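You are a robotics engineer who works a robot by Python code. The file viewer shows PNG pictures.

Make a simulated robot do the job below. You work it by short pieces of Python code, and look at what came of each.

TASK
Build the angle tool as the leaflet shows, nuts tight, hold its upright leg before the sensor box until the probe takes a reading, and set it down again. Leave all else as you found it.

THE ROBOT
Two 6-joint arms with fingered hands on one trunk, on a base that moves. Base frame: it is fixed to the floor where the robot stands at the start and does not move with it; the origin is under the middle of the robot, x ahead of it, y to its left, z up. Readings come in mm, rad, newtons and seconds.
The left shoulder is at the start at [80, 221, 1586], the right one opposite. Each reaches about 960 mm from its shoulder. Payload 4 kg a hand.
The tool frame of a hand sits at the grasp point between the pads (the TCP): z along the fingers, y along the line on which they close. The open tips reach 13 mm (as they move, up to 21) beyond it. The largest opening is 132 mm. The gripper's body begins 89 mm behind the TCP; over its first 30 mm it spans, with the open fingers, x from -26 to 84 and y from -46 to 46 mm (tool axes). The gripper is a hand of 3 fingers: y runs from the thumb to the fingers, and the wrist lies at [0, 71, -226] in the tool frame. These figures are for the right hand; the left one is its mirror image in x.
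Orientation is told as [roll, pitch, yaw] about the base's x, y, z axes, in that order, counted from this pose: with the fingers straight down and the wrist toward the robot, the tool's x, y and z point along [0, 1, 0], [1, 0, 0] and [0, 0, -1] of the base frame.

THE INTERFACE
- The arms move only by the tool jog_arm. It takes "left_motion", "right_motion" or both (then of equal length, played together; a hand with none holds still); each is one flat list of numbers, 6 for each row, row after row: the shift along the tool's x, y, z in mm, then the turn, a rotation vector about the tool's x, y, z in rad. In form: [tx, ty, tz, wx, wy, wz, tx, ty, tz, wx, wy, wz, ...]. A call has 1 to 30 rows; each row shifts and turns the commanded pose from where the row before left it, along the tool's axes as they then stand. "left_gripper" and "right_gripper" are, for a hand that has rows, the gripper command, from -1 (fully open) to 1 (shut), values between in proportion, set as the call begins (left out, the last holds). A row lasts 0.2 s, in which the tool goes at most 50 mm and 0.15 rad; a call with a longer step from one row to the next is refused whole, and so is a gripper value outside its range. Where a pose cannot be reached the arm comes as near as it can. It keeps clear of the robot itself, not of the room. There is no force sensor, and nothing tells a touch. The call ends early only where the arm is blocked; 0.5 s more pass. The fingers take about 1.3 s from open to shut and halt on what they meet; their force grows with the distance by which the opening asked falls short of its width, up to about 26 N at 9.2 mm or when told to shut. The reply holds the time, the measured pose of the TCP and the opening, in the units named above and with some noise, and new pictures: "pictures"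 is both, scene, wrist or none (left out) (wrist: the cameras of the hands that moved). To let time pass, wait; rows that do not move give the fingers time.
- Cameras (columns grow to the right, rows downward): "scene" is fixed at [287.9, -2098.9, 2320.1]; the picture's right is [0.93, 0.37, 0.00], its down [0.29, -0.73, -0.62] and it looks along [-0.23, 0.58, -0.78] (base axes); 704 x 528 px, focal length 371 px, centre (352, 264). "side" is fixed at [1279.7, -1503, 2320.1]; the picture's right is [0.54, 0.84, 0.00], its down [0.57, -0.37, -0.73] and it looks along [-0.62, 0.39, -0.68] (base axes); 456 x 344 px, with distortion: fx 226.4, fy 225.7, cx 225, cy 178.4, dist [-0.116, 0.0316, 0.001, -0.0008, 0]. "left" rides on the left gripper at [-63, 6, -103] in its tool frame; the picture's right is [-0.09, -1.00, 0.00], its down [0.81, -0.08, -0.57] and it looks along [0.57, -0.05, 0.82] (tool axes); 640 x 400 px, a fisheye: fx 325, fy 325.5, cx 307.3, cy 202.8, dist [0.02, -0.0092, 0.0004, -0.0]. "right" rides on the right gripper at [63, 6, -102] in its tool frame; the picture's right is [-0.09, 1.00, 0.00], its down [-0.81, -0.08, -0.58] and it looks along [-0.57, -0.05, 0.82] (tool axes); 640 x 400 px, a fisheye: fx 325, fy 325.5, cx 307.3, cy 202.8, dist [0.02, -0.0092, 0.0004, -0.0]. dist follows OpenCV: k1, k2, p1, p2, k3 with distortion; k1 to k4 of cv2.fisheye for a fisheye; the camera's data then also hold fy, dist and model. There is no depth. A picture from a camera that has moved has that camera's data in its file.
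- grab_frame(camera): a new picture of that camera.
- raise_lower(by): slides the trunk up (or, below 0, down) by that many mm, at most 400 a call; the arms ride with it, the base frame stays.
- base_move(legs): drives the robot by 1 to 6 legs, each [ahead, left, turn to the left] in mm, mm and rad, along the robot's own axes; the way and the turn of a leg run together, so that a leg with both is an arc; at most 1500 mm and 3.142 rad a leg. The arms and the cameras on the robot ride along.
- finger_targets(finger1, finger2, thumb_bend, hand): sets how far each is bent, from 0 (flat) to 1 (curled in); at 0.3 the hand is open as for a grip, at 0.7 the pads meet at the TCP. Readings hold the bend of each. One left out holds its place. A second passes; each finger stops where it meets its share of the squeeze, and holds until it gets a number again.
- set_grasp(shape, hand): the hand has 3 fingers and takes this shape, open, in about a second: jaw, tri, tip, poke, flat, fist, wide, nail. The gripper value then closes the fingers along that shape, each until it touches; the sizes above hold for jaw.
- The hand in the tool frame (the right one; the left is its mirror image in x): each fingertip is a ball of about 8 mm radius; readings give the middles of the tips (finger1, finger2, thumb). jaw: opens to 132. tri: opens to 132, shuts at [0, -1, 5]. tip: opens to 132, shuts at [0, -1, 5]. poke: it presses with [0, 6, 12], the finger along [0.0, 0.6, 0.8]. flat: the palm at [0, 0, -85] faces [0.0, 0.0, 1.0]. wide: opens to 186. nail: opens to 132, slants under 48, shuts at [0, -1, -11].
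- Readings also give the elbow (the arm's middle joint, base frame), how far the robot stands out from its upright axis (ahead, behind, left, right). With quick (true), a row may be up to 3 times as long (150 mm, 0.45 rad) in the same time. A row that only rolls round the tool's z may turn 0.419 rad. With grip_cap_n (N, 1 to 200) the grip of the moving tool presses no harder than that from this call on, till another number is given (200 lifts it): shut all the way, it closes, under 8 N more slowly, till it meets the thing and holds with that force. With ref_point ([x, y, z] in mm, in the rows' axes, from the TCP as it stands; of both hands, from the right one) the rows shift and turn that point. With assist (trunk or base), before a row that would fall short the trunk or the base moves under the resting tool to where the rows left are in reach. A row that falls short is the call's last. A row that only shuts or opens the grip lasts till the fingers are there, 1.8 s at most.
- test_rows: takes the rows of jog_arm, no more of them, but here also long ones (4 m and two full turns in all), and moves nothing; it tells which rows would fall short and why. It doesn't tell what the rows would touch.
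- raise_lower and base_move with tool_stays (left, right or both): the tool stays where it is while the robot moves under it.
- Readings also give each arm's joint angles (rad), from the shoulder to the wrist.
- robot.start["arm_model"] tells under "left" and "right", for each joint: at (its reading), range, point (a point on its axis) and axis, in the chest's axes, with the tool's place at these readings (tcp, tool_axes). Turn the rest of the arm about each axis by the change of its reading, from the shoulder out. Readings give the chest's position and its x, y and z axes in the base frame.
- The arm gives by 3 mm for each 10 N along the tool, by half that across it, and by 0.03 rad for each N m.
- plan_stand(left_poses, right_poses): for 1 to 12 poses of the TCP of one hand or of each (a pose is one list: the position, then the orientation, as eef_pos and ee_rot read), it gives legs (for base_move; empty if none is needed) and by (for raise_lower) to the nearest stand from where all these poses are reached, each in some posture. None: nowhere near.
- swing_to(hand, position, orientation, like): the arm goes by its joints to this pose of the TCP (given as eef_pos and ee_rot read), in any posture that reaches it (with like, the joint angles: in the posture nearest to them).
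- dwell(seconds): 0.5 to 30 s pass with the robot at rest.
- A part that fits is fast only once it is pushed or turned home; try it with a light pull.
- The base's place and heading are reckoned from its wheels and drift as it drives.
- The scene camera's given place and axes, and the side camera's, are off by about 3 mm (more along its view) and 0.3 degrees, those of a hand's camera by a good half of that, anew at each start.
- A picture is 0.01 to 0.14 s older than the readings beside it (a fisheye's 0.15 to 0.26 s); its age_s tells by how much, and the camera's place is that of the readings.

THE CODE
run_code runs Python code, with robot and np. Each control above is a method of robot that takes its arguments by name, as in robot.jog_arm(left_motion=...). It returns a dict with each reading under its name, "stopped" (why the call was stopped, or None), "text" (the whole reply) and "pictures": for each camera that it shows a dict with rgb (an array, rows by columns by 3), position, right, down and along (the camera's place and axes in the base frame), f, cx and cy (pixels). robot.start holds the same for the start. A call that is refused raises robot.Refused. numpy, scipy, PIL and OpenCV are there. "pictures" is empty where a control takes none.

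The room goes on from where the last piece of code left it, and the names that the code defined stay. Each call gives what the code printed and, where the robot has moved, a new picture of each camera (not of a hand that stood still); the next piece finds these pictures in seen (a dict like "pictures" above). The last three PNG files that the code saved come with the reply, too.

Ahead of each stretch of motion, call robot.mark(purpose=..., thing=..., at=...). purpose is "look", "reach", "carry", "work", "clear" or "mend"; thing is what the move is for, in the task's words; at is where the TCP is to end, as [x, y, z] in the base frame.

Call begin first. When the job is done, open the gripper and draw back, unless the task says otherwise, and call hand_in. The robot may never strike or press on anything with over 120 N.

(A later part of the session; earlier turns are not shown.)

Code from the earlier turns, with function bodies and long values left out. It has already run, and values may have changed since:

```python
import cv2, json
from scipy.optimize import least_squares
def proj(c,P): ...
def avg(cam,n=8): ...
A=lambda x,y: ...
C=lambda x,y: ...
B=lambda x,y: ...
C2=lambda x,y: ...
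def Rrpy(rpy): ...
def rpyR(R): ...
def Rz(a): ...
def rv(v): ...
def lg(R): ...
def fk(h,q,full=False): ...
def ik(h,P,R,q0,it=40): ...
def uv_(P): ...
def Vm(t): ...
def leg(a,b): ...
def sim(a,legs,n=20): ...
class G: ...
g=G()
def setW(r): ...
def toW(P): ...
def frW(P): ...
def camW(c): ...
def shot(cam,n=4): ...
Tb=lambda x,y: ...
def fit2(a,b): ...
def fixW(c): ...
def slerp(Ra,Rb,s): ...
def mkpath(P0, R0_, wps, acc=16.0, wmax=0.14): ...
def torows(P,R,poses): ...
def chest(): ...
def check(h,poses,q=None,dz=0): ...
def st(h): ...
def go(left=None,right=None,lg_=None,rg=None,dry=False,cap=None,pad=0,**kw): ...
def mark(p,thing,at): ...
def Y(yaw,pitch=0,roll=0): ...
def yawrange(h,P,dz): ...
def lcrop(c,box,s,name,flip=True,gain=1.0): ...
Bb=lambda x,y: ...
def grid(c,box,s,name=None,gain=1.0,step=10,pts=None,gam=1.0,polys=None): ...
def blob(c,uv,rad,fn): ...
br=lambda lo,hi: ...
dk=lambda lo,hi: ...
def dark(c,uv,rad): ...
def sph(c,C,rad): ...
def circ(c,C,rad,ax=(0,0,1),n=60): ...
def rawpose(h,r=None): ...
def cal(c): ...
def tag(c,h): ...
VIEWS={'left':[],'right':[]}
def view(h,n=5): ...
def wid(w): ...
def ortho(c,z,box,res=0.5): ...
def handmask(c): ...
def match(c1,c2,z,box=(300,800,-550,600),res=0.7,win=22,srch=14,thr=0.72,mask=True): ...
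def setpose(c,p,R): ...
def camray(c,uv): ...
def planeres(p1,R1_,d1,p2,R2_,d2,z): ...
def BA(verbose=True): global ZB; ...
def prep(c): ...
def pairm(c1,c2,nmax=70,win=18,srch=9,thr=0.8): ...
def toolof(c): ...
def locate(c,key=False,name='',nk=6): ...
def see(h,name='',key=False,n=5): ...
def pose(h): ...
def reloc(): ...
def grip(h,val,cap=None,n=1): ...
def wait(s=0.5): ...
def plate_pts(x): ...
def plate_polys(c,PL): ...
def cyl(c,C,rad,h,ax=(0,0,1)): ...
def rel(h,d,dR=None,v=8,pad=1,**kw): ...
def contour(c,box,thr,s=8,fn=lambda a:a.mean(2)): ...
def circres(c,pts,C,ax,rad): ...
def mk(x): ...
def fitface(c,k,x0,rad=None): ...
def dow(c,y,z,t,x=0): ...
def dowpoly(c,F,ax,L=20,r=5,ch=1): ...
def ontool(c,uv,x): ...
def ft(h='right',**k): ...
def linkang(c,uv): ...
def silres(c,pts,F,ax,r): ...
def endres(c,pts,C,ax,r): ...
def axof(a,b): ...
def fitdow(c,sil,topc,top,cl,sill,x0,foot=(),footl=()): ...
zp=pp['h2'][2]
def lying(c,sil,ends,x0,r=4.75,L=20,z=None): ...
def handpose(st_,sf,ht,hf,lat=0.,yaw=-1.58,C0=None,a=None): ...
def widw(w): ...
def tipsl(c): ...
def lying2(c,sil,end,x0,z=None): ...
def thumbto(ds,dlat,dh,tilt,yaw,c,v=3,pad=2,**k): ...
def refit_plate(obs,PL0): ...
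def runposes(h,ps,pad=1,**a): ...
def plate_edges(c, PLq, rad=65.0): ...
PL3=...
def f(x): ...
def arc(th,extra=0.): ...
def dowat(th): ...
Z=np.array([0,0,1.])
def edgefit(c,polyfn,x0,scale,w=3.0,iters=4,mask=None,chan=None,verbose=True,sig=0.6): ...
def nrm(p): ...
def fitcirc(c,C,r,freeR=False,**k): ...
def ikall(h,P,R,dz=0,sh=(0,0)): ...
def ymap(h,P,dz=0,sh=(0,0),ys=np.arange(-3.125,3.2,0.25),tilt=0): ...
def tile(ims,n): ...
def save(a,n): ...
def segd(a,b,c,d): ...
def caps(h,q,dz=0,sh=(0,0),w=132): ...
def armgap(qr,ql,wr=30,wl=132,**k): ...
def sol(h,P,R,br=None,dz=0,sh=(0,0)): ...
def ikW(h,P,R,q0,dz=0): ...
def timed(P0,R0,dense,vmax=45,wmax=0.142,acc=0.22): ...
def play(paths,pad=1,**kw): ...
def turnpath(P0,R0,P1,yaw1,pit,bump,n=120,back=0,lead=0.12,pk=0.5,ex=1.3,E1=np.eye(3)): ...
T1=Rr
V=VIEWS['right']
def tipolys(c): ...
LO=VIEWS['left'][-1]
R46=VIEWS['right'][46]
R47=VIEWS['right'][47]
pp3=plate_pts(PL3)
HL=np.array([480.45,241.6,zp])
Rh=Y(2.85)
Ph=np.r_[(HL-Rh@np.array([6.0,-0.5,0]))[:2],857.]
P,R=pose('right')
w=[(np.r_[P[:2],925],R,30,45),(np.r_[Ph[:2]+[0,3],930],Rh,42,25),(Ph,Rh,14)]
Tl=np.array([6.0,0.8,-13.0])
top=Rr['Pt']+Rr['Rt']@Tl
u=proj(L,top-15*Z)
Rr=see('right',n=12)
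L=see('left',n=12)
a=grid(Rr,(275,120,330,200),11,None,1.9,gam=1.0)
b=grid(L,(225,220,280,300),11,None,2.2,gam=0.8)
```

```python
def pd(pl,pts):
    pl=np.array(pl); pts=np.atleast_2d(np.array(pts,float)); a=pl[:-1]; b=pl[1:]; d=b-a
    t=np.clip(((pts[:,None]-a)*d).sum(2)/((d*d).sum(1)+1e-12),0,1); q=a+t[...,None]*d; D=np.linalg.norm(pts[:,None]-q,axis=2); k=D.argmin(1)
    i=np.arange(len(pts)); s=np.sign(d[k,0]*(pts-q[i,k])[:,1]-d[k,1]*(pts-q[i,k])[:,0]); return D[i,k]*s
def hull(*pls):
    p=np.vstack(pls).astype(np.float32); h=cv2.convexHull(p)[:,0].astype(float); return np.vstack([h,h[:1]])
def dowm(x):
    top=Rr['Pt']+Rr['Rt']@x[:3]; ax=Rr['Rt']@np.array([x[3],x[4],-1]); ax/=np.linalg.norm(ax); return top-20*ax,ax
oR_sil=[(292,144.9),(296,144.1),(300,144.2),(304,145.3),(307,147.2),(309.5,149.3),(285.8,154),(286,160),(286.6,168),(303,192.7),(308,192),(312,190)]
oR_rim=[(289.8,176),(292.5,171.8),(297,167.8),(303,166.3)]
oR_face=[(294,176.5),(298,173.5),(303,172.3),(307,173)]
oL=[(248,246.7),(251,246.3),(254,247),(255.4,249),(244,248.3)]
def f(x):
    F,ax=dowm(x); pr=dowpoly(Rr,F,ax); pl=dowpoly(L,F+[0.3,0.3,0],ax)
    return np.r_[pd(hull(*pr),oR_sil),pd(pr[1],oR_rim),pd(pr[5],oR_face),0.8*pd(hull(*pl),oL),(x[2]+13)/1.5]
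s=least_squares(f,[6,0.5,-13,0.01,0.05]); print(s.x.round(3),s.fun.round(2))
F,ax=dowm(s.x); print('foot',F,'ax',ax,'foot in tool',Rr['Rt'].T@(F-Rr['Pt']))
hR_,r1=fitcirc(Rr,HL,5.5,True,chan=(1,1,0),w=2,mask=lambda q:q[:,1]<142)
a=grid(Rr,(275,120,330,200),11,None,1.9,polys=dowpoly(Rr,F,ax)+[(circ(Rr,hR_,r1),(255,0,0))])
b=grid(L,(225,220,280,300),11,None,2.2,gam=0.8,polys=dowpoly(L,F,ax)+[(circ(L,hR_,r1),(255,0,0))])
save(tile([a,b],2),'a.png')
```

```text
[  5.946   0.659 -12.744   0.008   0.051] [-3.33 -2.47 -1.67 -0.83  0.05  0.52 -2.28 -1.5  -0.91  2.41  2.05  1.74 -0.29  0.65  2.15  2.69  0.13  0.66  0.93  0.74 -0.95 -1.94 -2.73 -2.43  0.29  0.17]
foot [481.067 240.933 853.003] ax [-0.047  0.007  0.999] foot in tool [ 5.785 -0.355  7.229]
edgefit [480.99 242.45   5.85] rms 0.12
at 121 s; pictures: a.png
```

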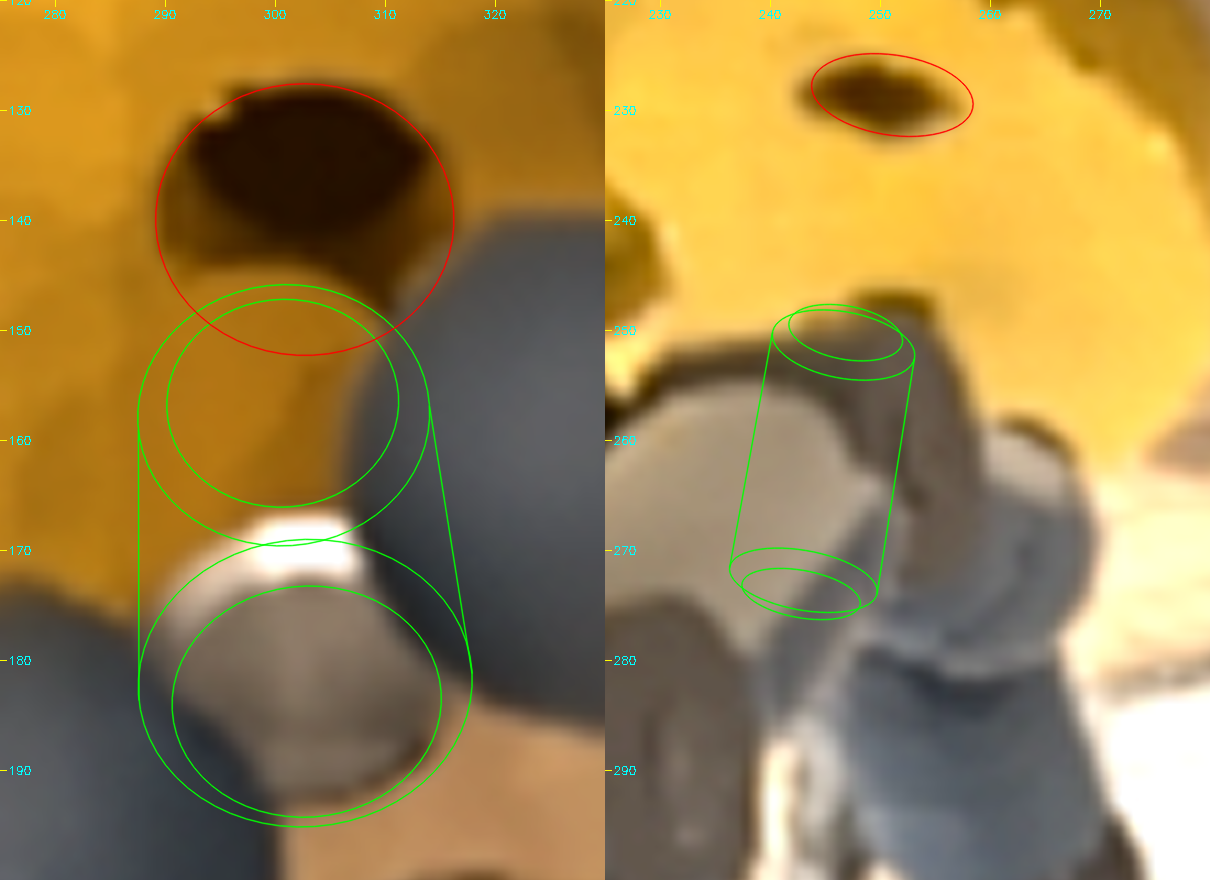

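```python
from scipy.spatial import ConvexHull
def hull(*pls):
    p=np.vstack(pls); h=p[ConvexHull(p).vertices]; return np.vstack([h,h[:1]])
oR_sil=oR_sil[:9]; oR_face=oR_face+[(303,192.2),(308,191.5),(312,189.5)]
s=least_squares(f,[6,0.5,-13,0.01,0.05],x_scale=[1,1,1,.05,.05],diff_step=1e-4); print(s.x.round(3),s.fun.round(2))
F,ax=dowm(s.x); print('foot',F,'ax',ax,'foot in tool',Rr['Rt'].T@(F-Rr['Pt']))
hR_,r1=fitcirc(Rr,HL,5.75,False,chan=(1,1,0),w=2,mask=lambda q:q[:,1]<142)
a=grid(Rr,(275,120,330,200),11,None,1.9,polys=dowpoly(Rr,F,ax)+[(circ(Rr,hR_,r1),(255,0,0))])
b=grid(L,(225,220,280,300),11,None,2.2,gam=0.8,polys=dowpoly(L,F,ax)+[(circ(L,hR_,r1),(255,0,0))])
save(tile([a,b],2),'a.png')
```

```text
[  5.419   0.791 -10.823  -0.017   0.11 ] [-0.92 -0.41 -0.07  0.1   0.26 -0.13  0.28  0.41  0.03 -0.28  0.14  1.16  1.29 -0.18 -0.28 -0.49 -0.94 -0.05  0.28  0.63  0.63 -0.31 -1.21 -1.02  1.29  1.45]
foot [482.059 240.657 851.175] ax [-0.095  0.048  0.994] foot in tool [ 5.756 -1.392  9.054]
edgefit [480.96 242.32] rms 0.13
at 121 s; pictures: a.png
```

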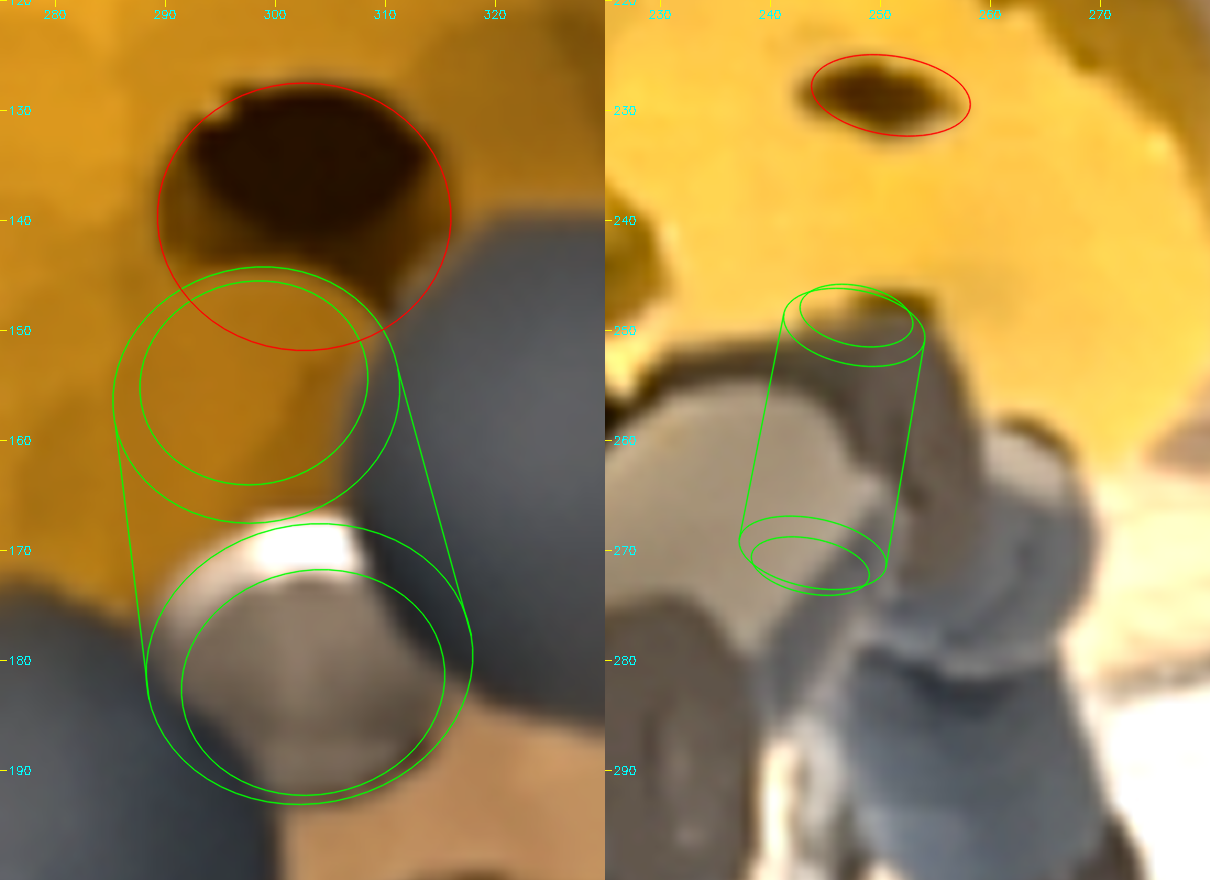

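```python
def align(a,b):
    a=np.array(a,float)/np.linalg.norm(a); b=np.array(b,float)/np.linalg.norm(b); v=np.cross(a,b); s=np.linalg.norm(v)
    return rv(v/max(s,1e-12)*np.arctan2(s,a@b))
aT=np.array([0.025,0.11,-1]); aT/=np.linalg.norm(aT); FT=np.array([5.25,-1.5,8.2])
HL=np.array([480.8,242.05,zp])
P,R=pose('right'); R2=align(R@aT,Z)@R
P2=HL+[0,0,3.5]-R2@FT; print(P2,rpyR(R2))
go(right=[(P2,R2,5)],pad=2)
Rr=see('right',n=8); L=see('left',n=8); print(Rr['tips'])
F=Rr['Pt']+Rr['Rt']@FT; ax=Rr['Rt']@aT; print(F,ax)
a=grid(Rr,(275,125,330,205),10,None,1.9,polys=dowpoly(Rr,F,ax)+[(circ(Rr,HL,5.75),(255,0,0))])
b=grid(L,(225,205,280,285),10,None,2.0,gam=0.8,polys=dowpoly(L,F,ax)+[(circ(L,HL,5.75),(255,0,0))])
save(tile([a,b],2),'a.png')
a=grid(Rr,(275,125,330,205),10,None,1.9)
b=grid(L,(225,205,280,285),10,None,1.8,gam=0.9)
save(tile([a,b],2),'b.png')
```

```text
[481.82  247.442 846.147] [ 0.025 -0.11   2.843]
right t 122.0 P [481.3 247.3 845.9] rpy [ 0.016 -0.098  2.844] w 1.9 stopped None {"right joints allow a turn about the tool's z of": [0.0, 0.0]}
loc  420 rms 0.22 Pt [482.74 247.28 845.28] d [ 1.46 -0.56 -0.72] rpy [ 0.017 -0.096  2.845]
loc  420 rms 0.25 Pt [409.64 351.9  885.94] d [-0.76 -0.13 -0.57] rpy [ 0.351 -0.001 -2.306]
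[[ 11.7   9.6 -10.7]
 [-12.    6.4 -12. ]
 [ -0.7 -10.2 -13.3]]
[481.854 241.922 837.065] [-0.016 -0.004  1.   ]
at 122 s; pictures: scene, right, side, a.png, b.png
```

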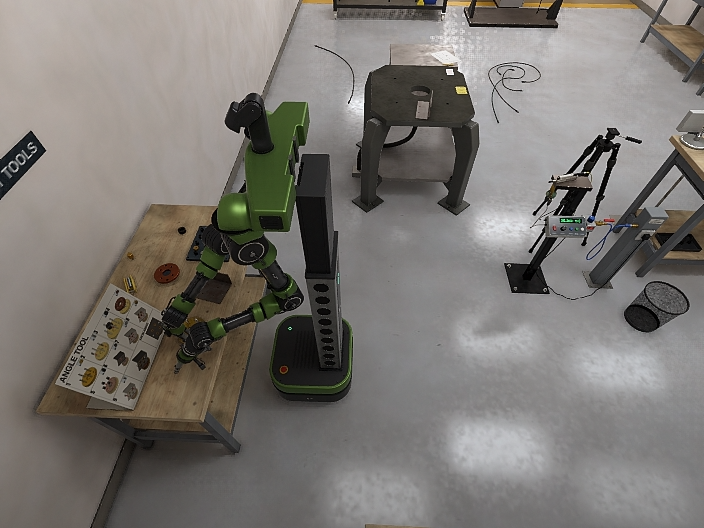

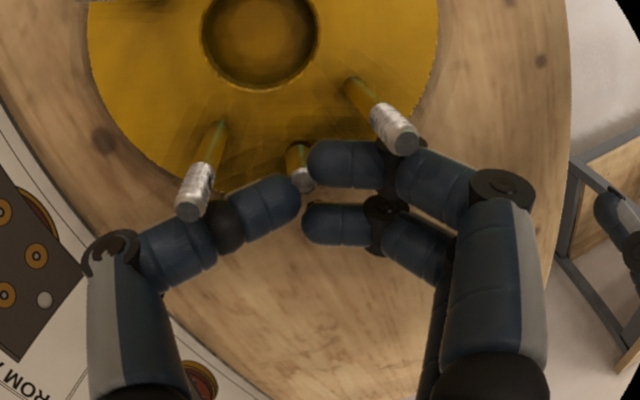

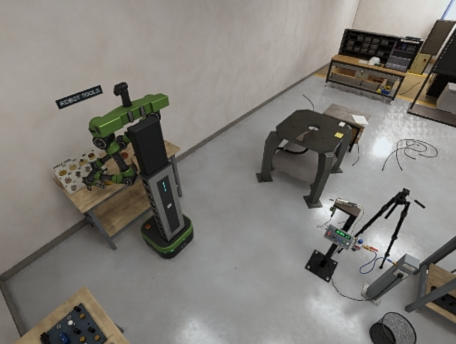

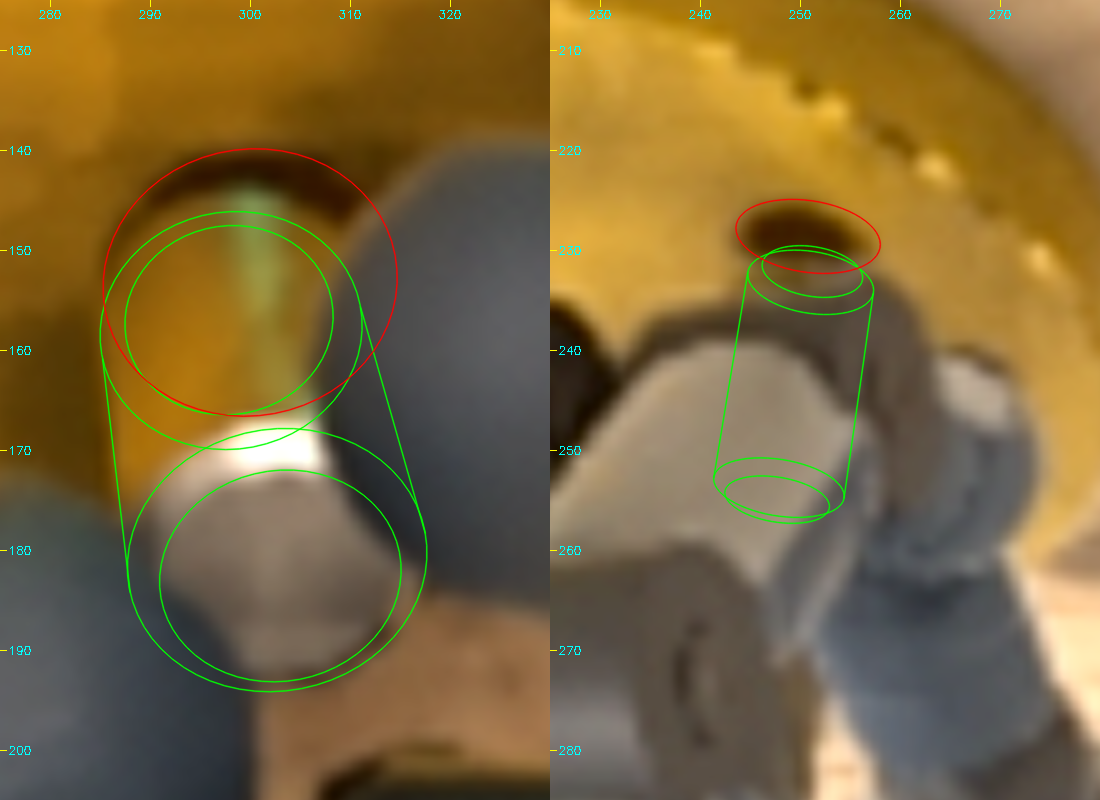

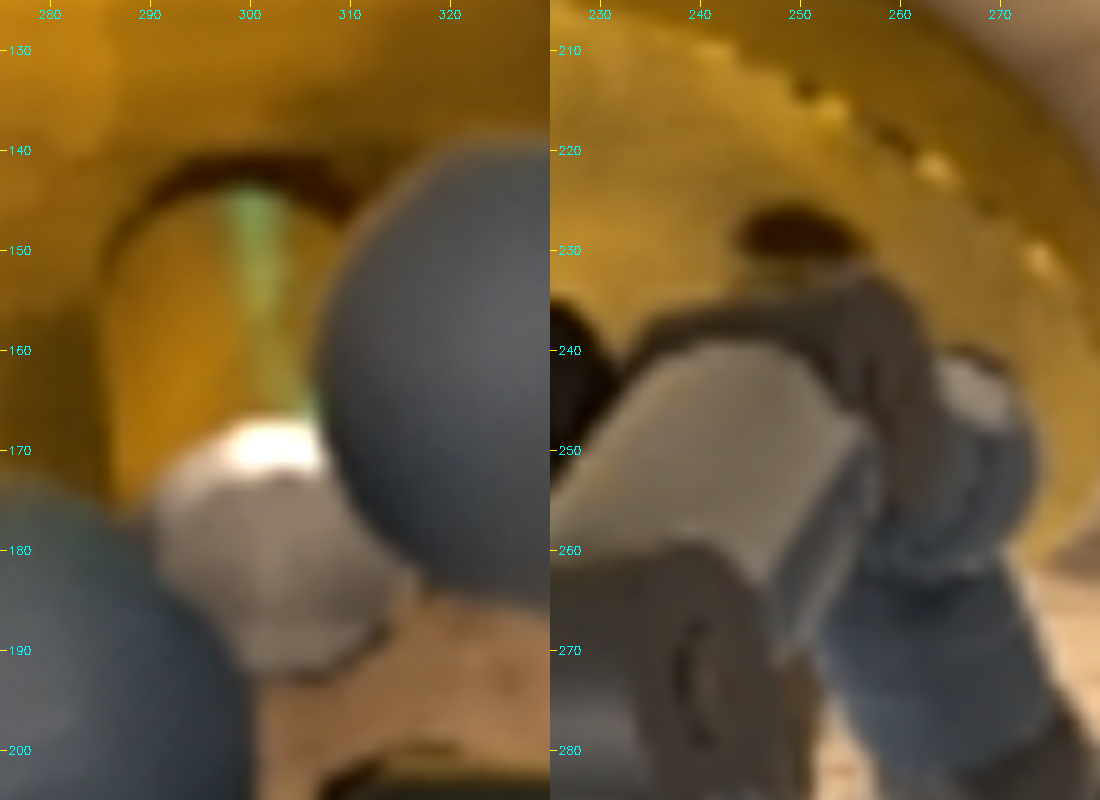

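```python
FT=Rr['Rt'].T@(np.array([481.65,240.9,837.4])-Rr['Pt']); print(FT)
rel('right',[-0.9,1.1,-2.3],v=2,pad=2)
Rr=see('right',n=8); L=see('left',n=8); print(Rr['tips'])
F=Rr['Pt']+Rr['Rt']@FT; ax=Rr['Rt']@aT; print(F,ax)
a=grid(Rr,(275,125,330,205),10,None,1.9,polys=[(circ(Rr,HL,5.75),(255,0,0))])
b=grid(L,(225,205,280,285),10,None,2.0,gam=0.8,polys=[(circ(L,HL,5.75),(255,0,0))])
save(tile([a,b],2),'a.png')
```

```text
[ 6.293 -1.571  7.874]
right t 122.9 P [480.6 247.2 844.9] rpy [ 0.017 -0.097  2.845] w 1.9 stopped None {"right joints allow a turn about the tool's z of": [0.0, 0.0]}
loc  420 rms 0.21 Pt [481.25 246.55 844.15] d [ 0.61 -1.42 -1.62] rpy [ 0.017 -0.096  2.845]
loc  420 rms 0.23 Pt [409.53 351.66 886.17] d [-1.05 -0.7  -0.03] rpy [ 0.351 -0.001 -2.306]
[[ 11.7   9.6 -10.7]
 [-12.    6.4 -12. ]
 [ -0.7 -10.2 -13.3]]
[480.163 240.167 836.273] [-0.015 -0.003  1.   ]
at 123 s; pictures: scene, side, a.png
```

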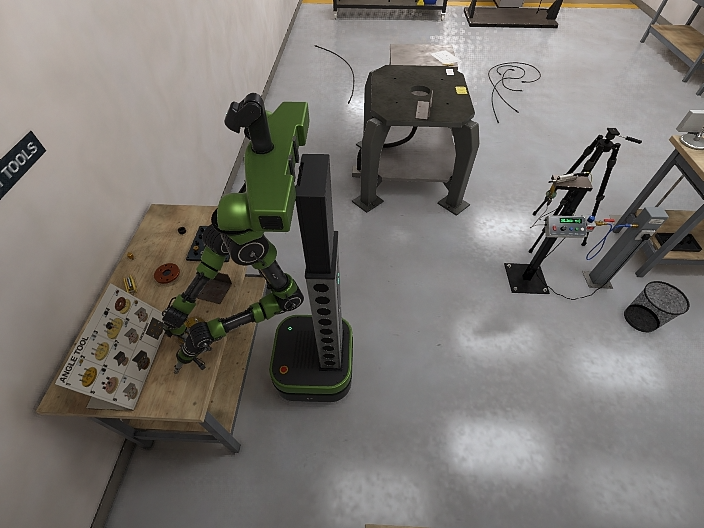

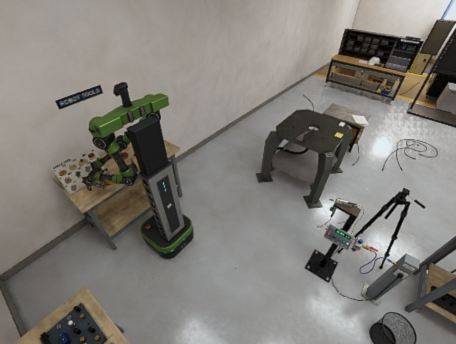

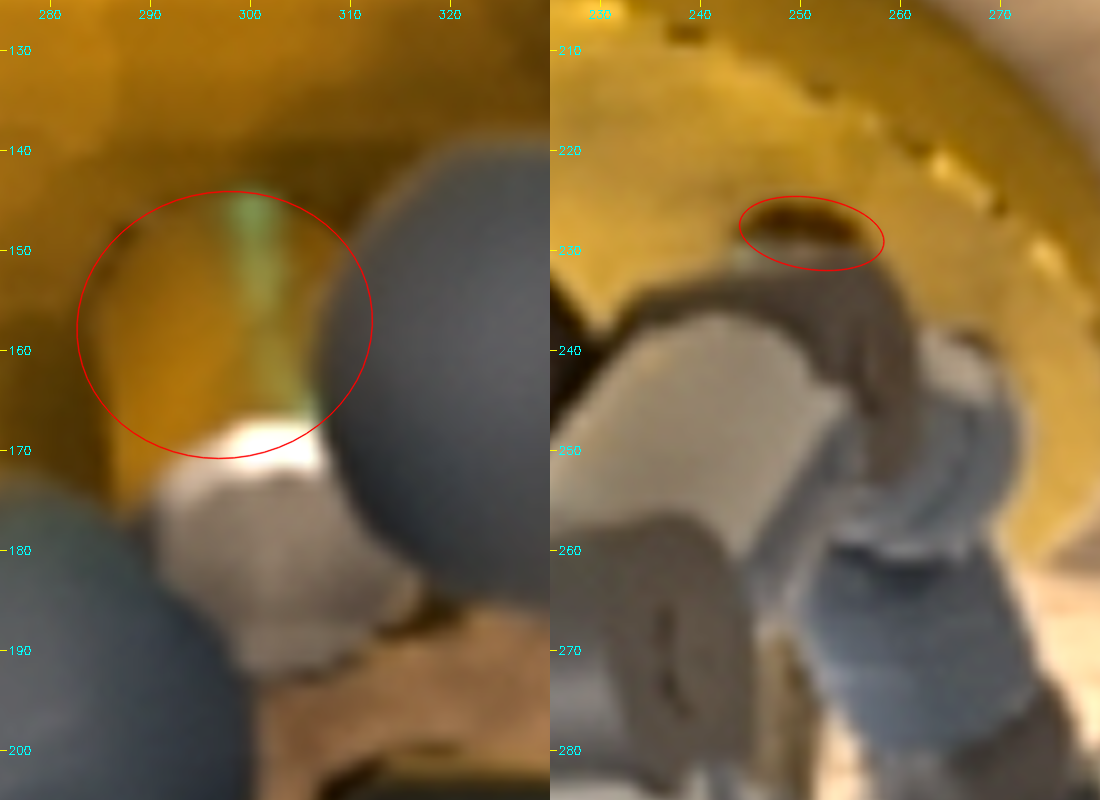

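```python
print(armgap(g.r['right_joint angles'],g.r['left_joint angles']), g.r['right_joint angles'])
print(g.r['text'][:1500])
P,R=pose('right')
for d in ([0,3,0],[0,0,-8],[0,8,-8]):
    print(d,robot.test_rows(right_motion=[float(x) for x in np.r_[R.T@np.array(d),0,0,0]])['text'][:300])
```

```text
(36, 5, 6) [-0.946, 0.876, 0.0, 0.22, -0.691, -1.011, -1.559]
time: 122.9
left_eef_pos: [-587.7, -1727.0, 884.6]
left_ee_rot: [0.351, -0.004, 1.121]
left_grip_width: 131.7
left_shape: jaw
left_bend: [0.3, 0.3, 0.3]
left_fingertips: [[-12.1, 74.2, 5.6], [12.3, 73.6, 4.6], [-0.4, -74.9, 3.7]]
left_joint angles: [0.541, -0.337, 0.0, 1.981, 0.082, -0.88, -2.742]
left_elbow: [-252.0, -1442.1, 1111.1]
right_eef_pos: [-686.8, -1643.7, 842.9]
right_ee_rot: [0.019, -0.097, -0.012]
right_grip_width: 1.9
right_shape: nail
right_bend: [0.74, 0.76, 0.57]
right_fingertips: [[11.7, 9.6, -10.7], [-12.0, 6.4, -12.0], [-0.7, -10.2, -13.3]]
right_joint angles: [-0.946, 0.876, 0.0, 0.22, -0.691, -1.011, -1.559]
right_elbow: [-539.9, -1376.7, 1266.2]
right joints allow a turn about the tool's z of: [0.0, 0.0]
trunk travel left (down, up): [-729.0, 111.0]
robot x, y, heading: [-295.3, -1272.4, -2.855]
stands out: [551.0, 290.0, 441.0, 320.0]
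chest position: [-298.2, -1275.3, 1476.2]
chest axes: [[-0.9605, -0.2784, -0.0017], [0.2784, -0.9605, -0.0017], [-0.0012, -0.0021, 1.0]]
[0, 3, 0] right hand would fall short: row 1 (row 1: the arm is stretched; short by 4.0 mm and 0.0 rad; the last pose is in reach with the trunk moved by -150.0 mm; with assist the robot looks for a place from which the rows are in reach)
right fingertips at the last pose, as now bent (base frame): [[-677.0, 
[0, 0, -8] right hand would fall short: row 1 (row 1: the arm is stretched; short by 9.0 mm and 0.0 rad; the last pose is in reach with the trunk moved by -150.0 mm; with assist the robot looks for a place from which the rows are in reach)
right fingertips at the last pose, as now bent (base frame): [[-678.0, 
[0, 8, -8] right hand would fall short: row 1 (row 1: the arm is stretched; short by 13.0 mm and 0.0 rad; the last pose is in reach with the trunk moved by -150.0 mm; with assist the robot looks for a place from which the rows are in reach)
right fingertips at the last pose, as now bent (base frame): [[-676.0,
at 123 s; pictures: scene, side
```

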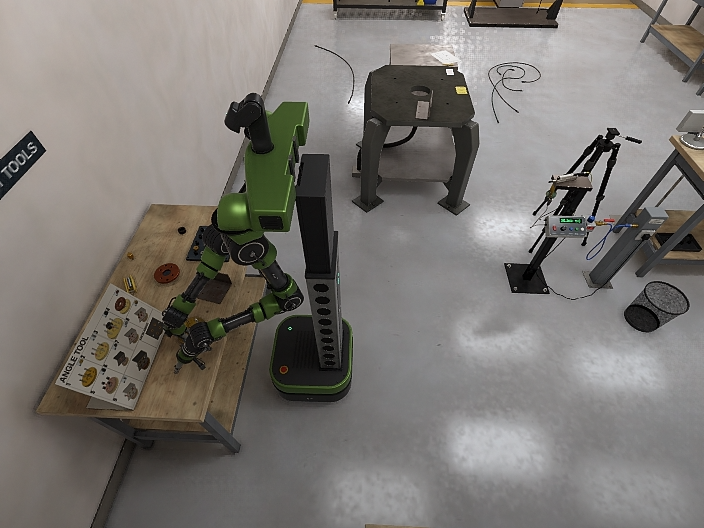

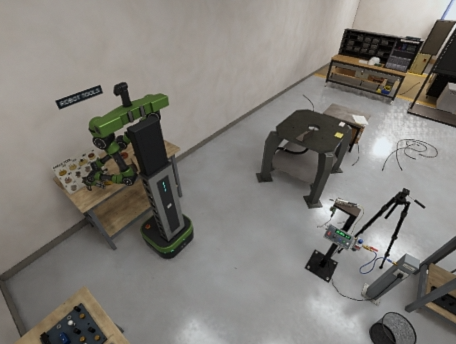

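```python
mark('mend','dowel',pose('right')[0]+[0,0,8])
rel('right',[0,0,8],v=5,pad=0)
g.r=robot.raise_lower(by=-70,tool_stays='both'); st('right'); st('left')
Rr=see('right',n=8); L=see('left',n=8); print(Rr['tips'],g.r['right_joint angles'],g.r['left_joint angles'])
F=Rr['Pt']+Rr['Rt']@FT; ax=Rr['Rt']@aT; print(F,ax)
a=grid(Rr,(275,125,330,205),10,None,1.9,polys=dowpoly(Rr,F,ax)+[(circ(Rr,HL,5.75),(255,0,0))])
u=proj(L,HL)
b=grid(L,(u[0]-25,u[1]-20,u[0]+30,u[1]+60),10,None,2.0,gam=0.8,polys=dowpoly(L,F,ax)+[(circ(L,HL,5.75),(255,0,0))])
save(tile([a,b],2),'a.png')
```

```text
right t 124.8 P [480.8 247.4 851.3] rpy [ 0.016 -0.097  2.846] w 1.9 stopped None {"right joints allow a turn about the tool's z of": [0.0, -1.047]}
right t 126.4 P [481.4 247.5 851.9] rpy [ 0.015 -0.096  2.847] w 2.6 stopped None {}
left t 126.4 P [409.9 352.4 886.2] rpy [ 0.351  0.001 -2.307] w 131.7 stopped None {}
loc  420 rms 0.19 Pt [481.72 247.42 851.73] d [ 0.44 -0.61 -0.72] rpy [ 0.017 -0.095  2.846]
loc  420 rms 0.25 Pt [409.26 351.66 886.24] d [-1.18 -0.43 -0.46] rpy [ 0.351 -0.001 -2.305]
[[ 11.7   9.6 -10.7]
 [-12.    6.4 -12. ]
 [  0.6  -9.1 -12.9]] [-0.944, 0.66, 0.0, 0.869, -0.585, -1.36, -1.834] [0.541, -0.326, 0.0, 2.173, 0.072, -1.08, -2.723]
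[480.638 241.036 843.847] [-0.016 -0.004  1.   ]
at 126 s; pictures: scene, right, side, a.png
```

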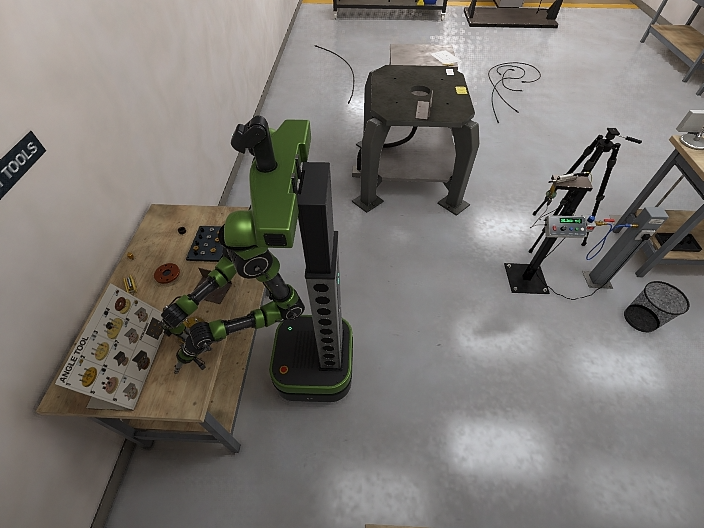

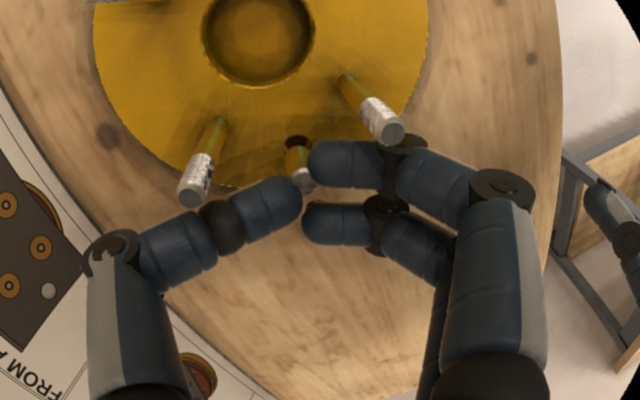

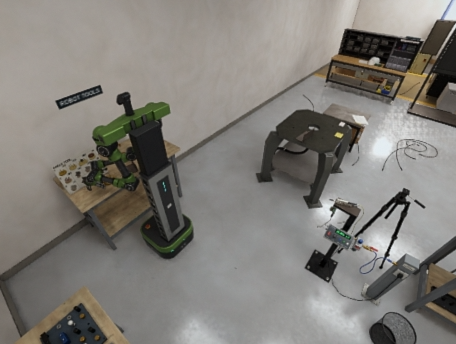

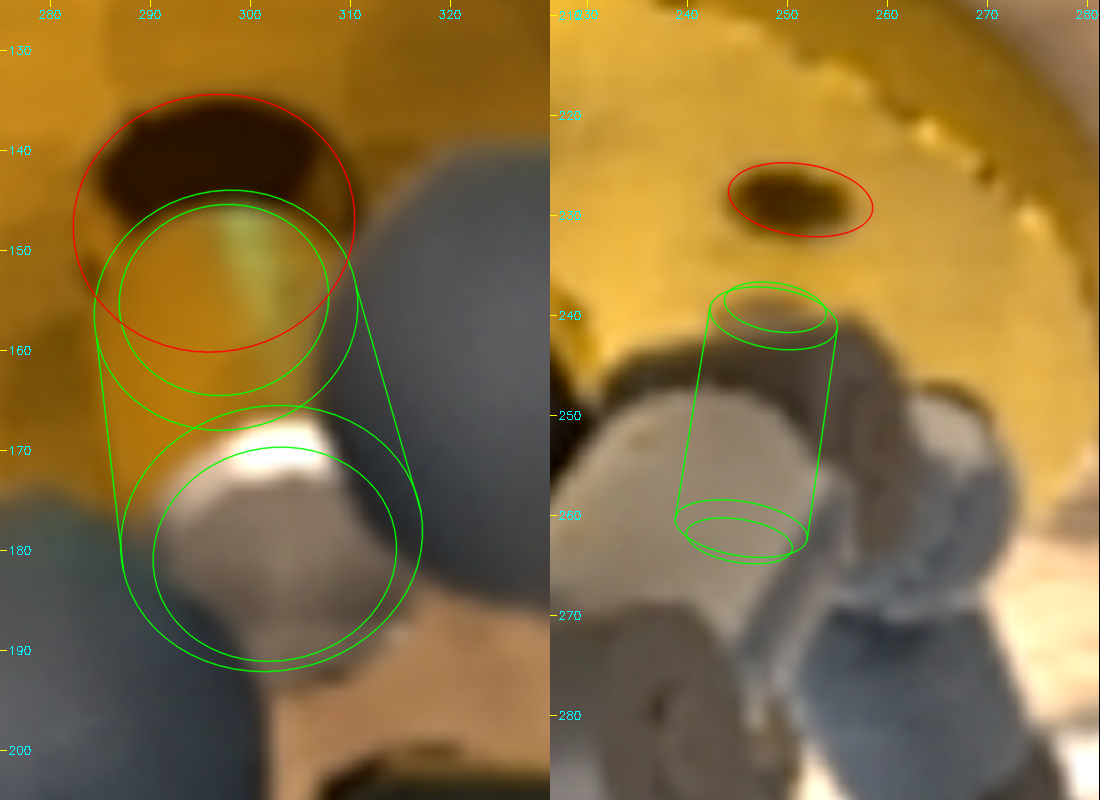

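```python
FT=Rr['Rt'].T@(np.array([480.8,241.5,844.3])-Rr['Pt']); aT=Rr['Rt'].T@np.array([-0.04,0.025,1]); aT/=np.linalg.norm(aT)
P,R=pose('right'); R2=align(R@aT,Z)@R
P2=HL+[-0.3,0,0.8]-R2@FT
mark('carry','dowel',P2-[0,0,7])
go(right=[(P2,R2,3.5)],pad=2)
Rr=see('right',n=8); L=see('left',n=8); print(Rr['tips'])
F=Rr['Pt']+Rr['Rt']@FT; ax=Rr['Rt']@aT; print(F,ax)
a=grid(Rr,(275,125,330,205),10,None,1.9,polys=dowpoly(Rr,F,ax)+[(circ(Rr,HL,5.75),(255,0,0))])
u=proj(L,HL)
b=grid(L,(u[0]-25,u[1]-20,u[0]+30,u[1]+60),10,None,2.0,gam=0.8,polys=[(circ(L,HL,5.75),(255,0,0))])
save(tile([a,grid(Rr,(275,125,330,205),10,None,1.9),b],3),'a.png')
```

```text
right t 127.8 P [480.5 247.5 842.7] rpy [ 0.005 -0.142  2.846] w 2.6 stopped None {"right joints allow a turn about the tool's z of": [0.524, -0.873]}
loc  420 rms 0.20 Pt [482.02 247.35 842.44] d [ 1.98 -0.71 -0.72] rpy [ 0.005 -0.14   2.847]
loc  420 rms 0.27 Pt [409.36 351.73 885.9 ] d [-0.93 -0.31 -0.4 ] rpy [ 0.351 -0.002 -2.306]
[[ 11.7   9.6 -10.7]
 [-12.    6.4 -12. ]
 [  0.6  -9.1 -12.9]]
[480.806 241.607 834.911] [-0.001  0.001  1.   ]
at 128 s; pictures: scene, right, side, a.png
```

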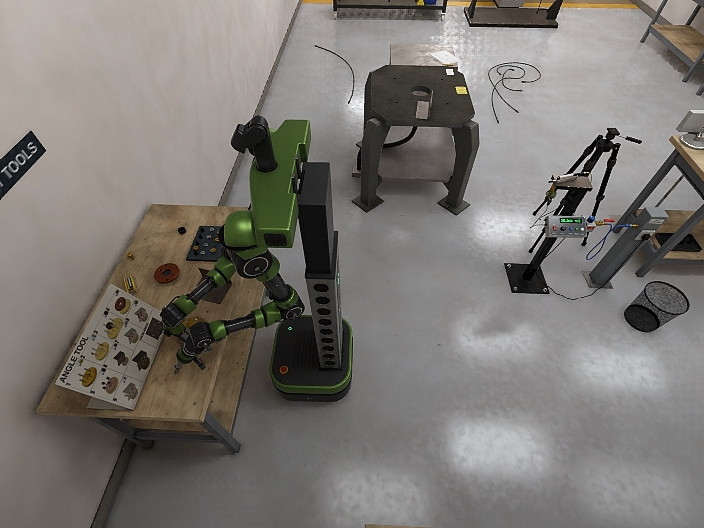

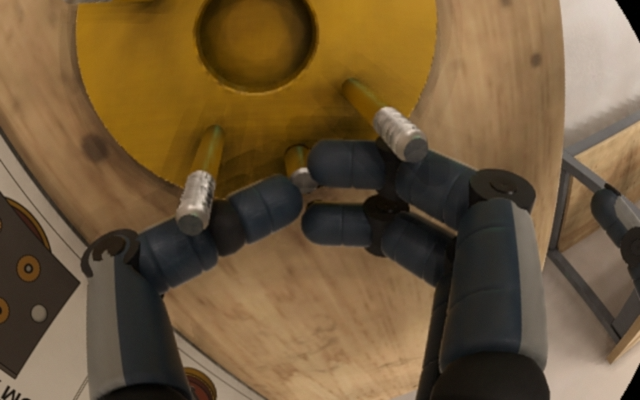

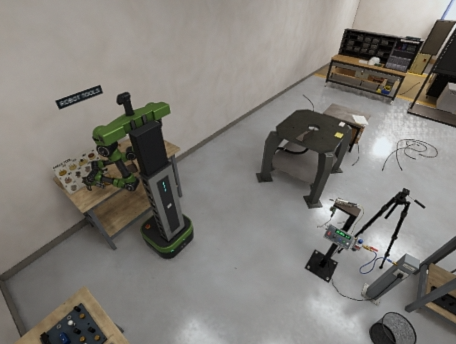

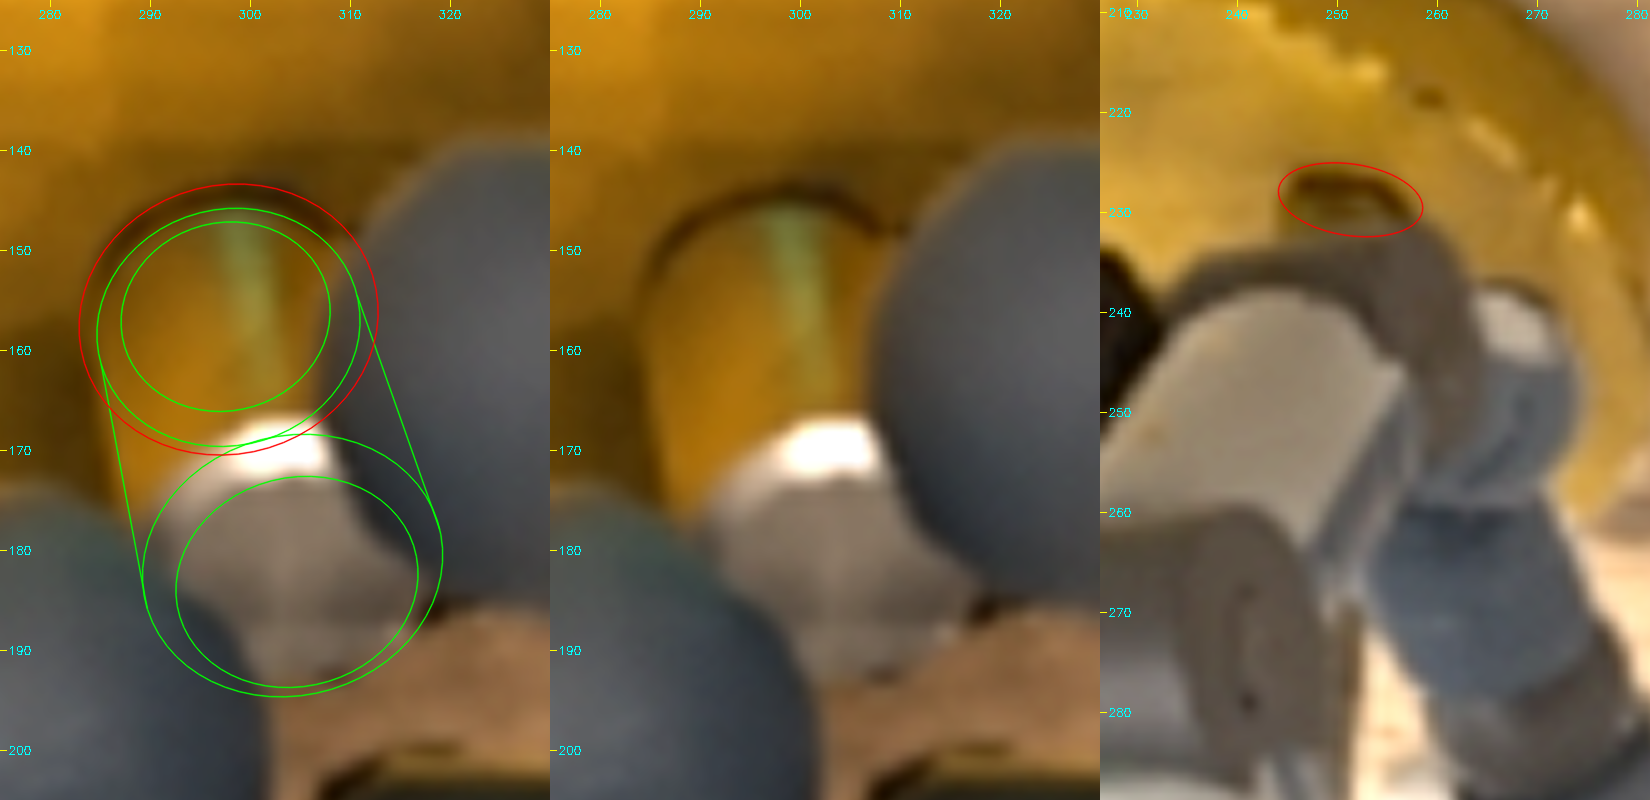

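```python
rel('right',[-0.2,0.2,-7],v=2.5,pad=2)
Rr=see('right',n=6); L=see('left',n=6); print(Rr['tips'])
F=Rr['Pt']+Rr['Rt']@FT; ax=Rr['Rt']@aT; print(F,ax)
a=grid(Rr,(275,125,330,205),10,None,1.9,polys=dowpoly(Rr,F,ax)+[(circ(Rr,HL,5.75),(255,0,0))])
save(tile([a,grid(Rr,(275,125,330,205),10,None,1.9)],2),'a.png')
```

```text
right t 128.8 P [480.2 248.1 836.1] rpy [ 0.005 -0.14   2.848] w 2.6 stopped None {"right joints allow a turn about the tool's z of": [0.349, -0.873]}
loc  390 rms 0.21 Pt [481.27 248.06 835.66] d [ 1.04 -0.31 -0.96] rpy [ 0.005 -0.14   2.848]
loc  420 rms 0.26 Pt [409.4  351.7  885.86] d [-0.98 -0.32 -0.33] rpy [ 0.351 -0.002 -2.306]
[[ 11.7   9.6 -10.7]
 [-12.    6.4 -12. ]
 [  0.6  -9.1 -12.9]]
[480.055 242.322 828.134] [-0.001  0.001  1.   ]
at 129 s; pictures: scene, right, side, a.png
```

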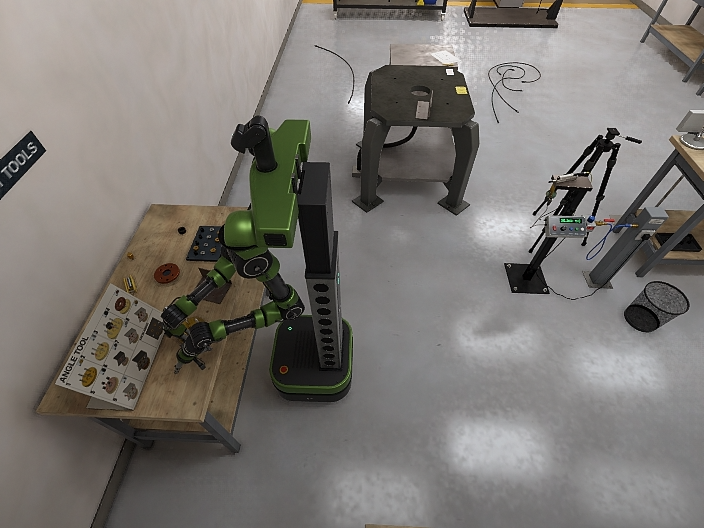

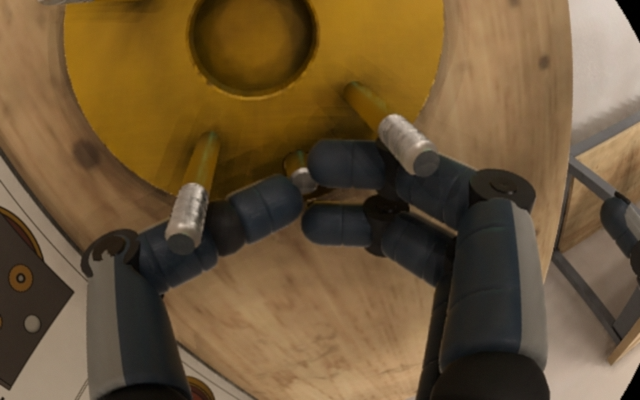

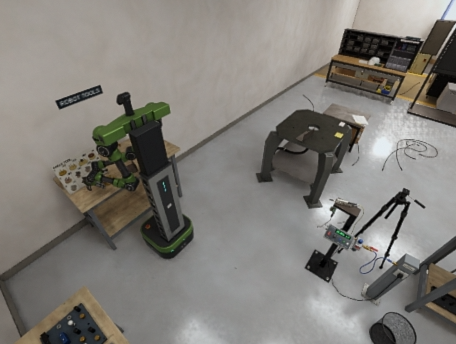

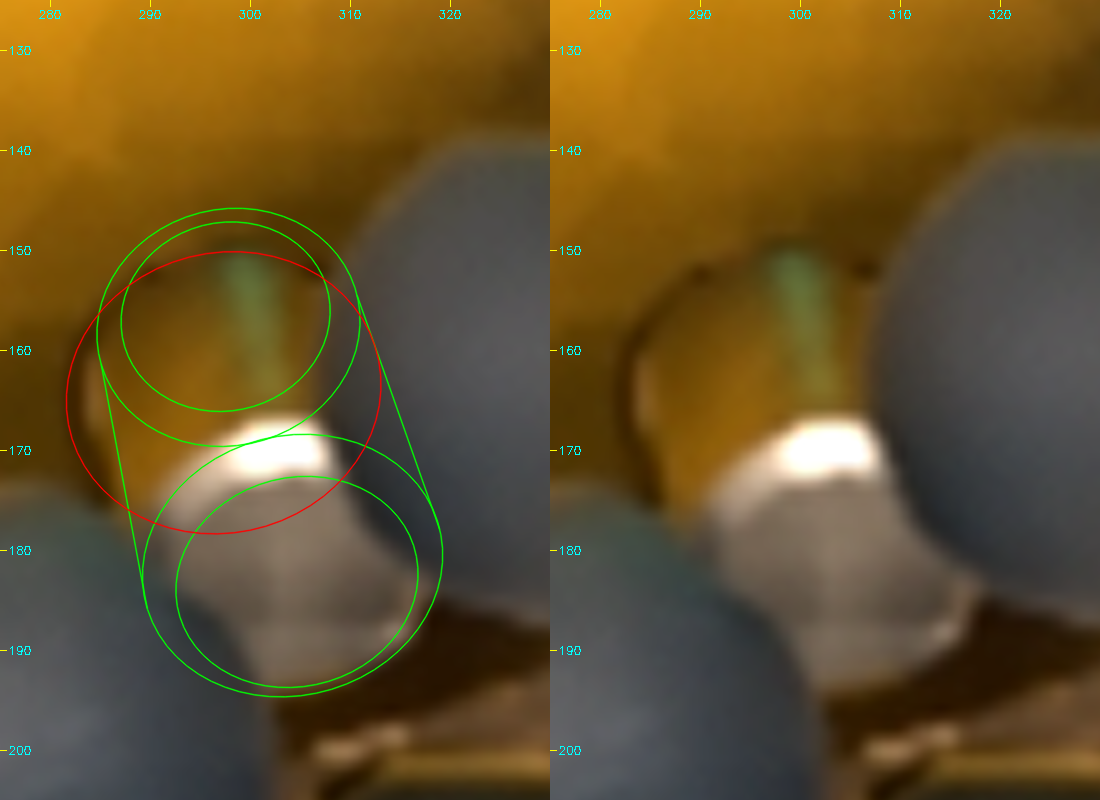

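```python
mark('clear','dowel',pose('right')[0])
grip('right',wid(22),cap=15,n=2); wait(0.5)
Rr=see('right',n=6); L=see('left',n=6)
a=grid(Rr,(270,125,330,205),9,None,1.5,gam=0.8,polys=[(circ(Rr,HL,5.75),(255,0,0)),circ(Rr,HL+11.4*Z,4)])
save(a,'a.png')
ims=[grid(V[0],(390,145,460,215),8,None,2.2,gam=0.6),grid(T1,(140,300,210,370),8,None,2.2,gam=0.6)]
save(tile(ims,2),'b.png')
for i,c in enumerate(VIEWS['right']):
    u=proj(c,[702,-402,835]); 
    if 0<u[0]<640 and 0<u[1]<400: print(i,u.round())
```

```text
right t 130.2 P [480.1 248.  836.1] rpy [ 0.006 -0.14   2.848] w 22.0 stopped None {"right joints allow a turn about the tool's z of": [0.349, -0.873]}
[[12.0, 18.1, -10.5], [-12.0, 19.2, -11.3], [0.0, -19.2, -11.8]] [0.69, 0.69, 0.48]
loc  398 rms 0.22 Pt [481.24 248.1  835.5 ] d [ 1.14 -0.2  -1.11] rpy [ 0.005 -0.14   2.848]
loc  420 rms 0.26 Pt [409.39 351.67 885.81] d [-0.99 -0.35 -0.39] rpy [ 0.351 -0.001 -2.306]
0 [417. 171.]
48 [174. 335.]
49 [ 84. 356.]
50 [ 83. 361.]
51 [ 81. 363.]
52 [ 87. 348.]
at 131 s; pictures: scene, right, side, a.png, b.png
```

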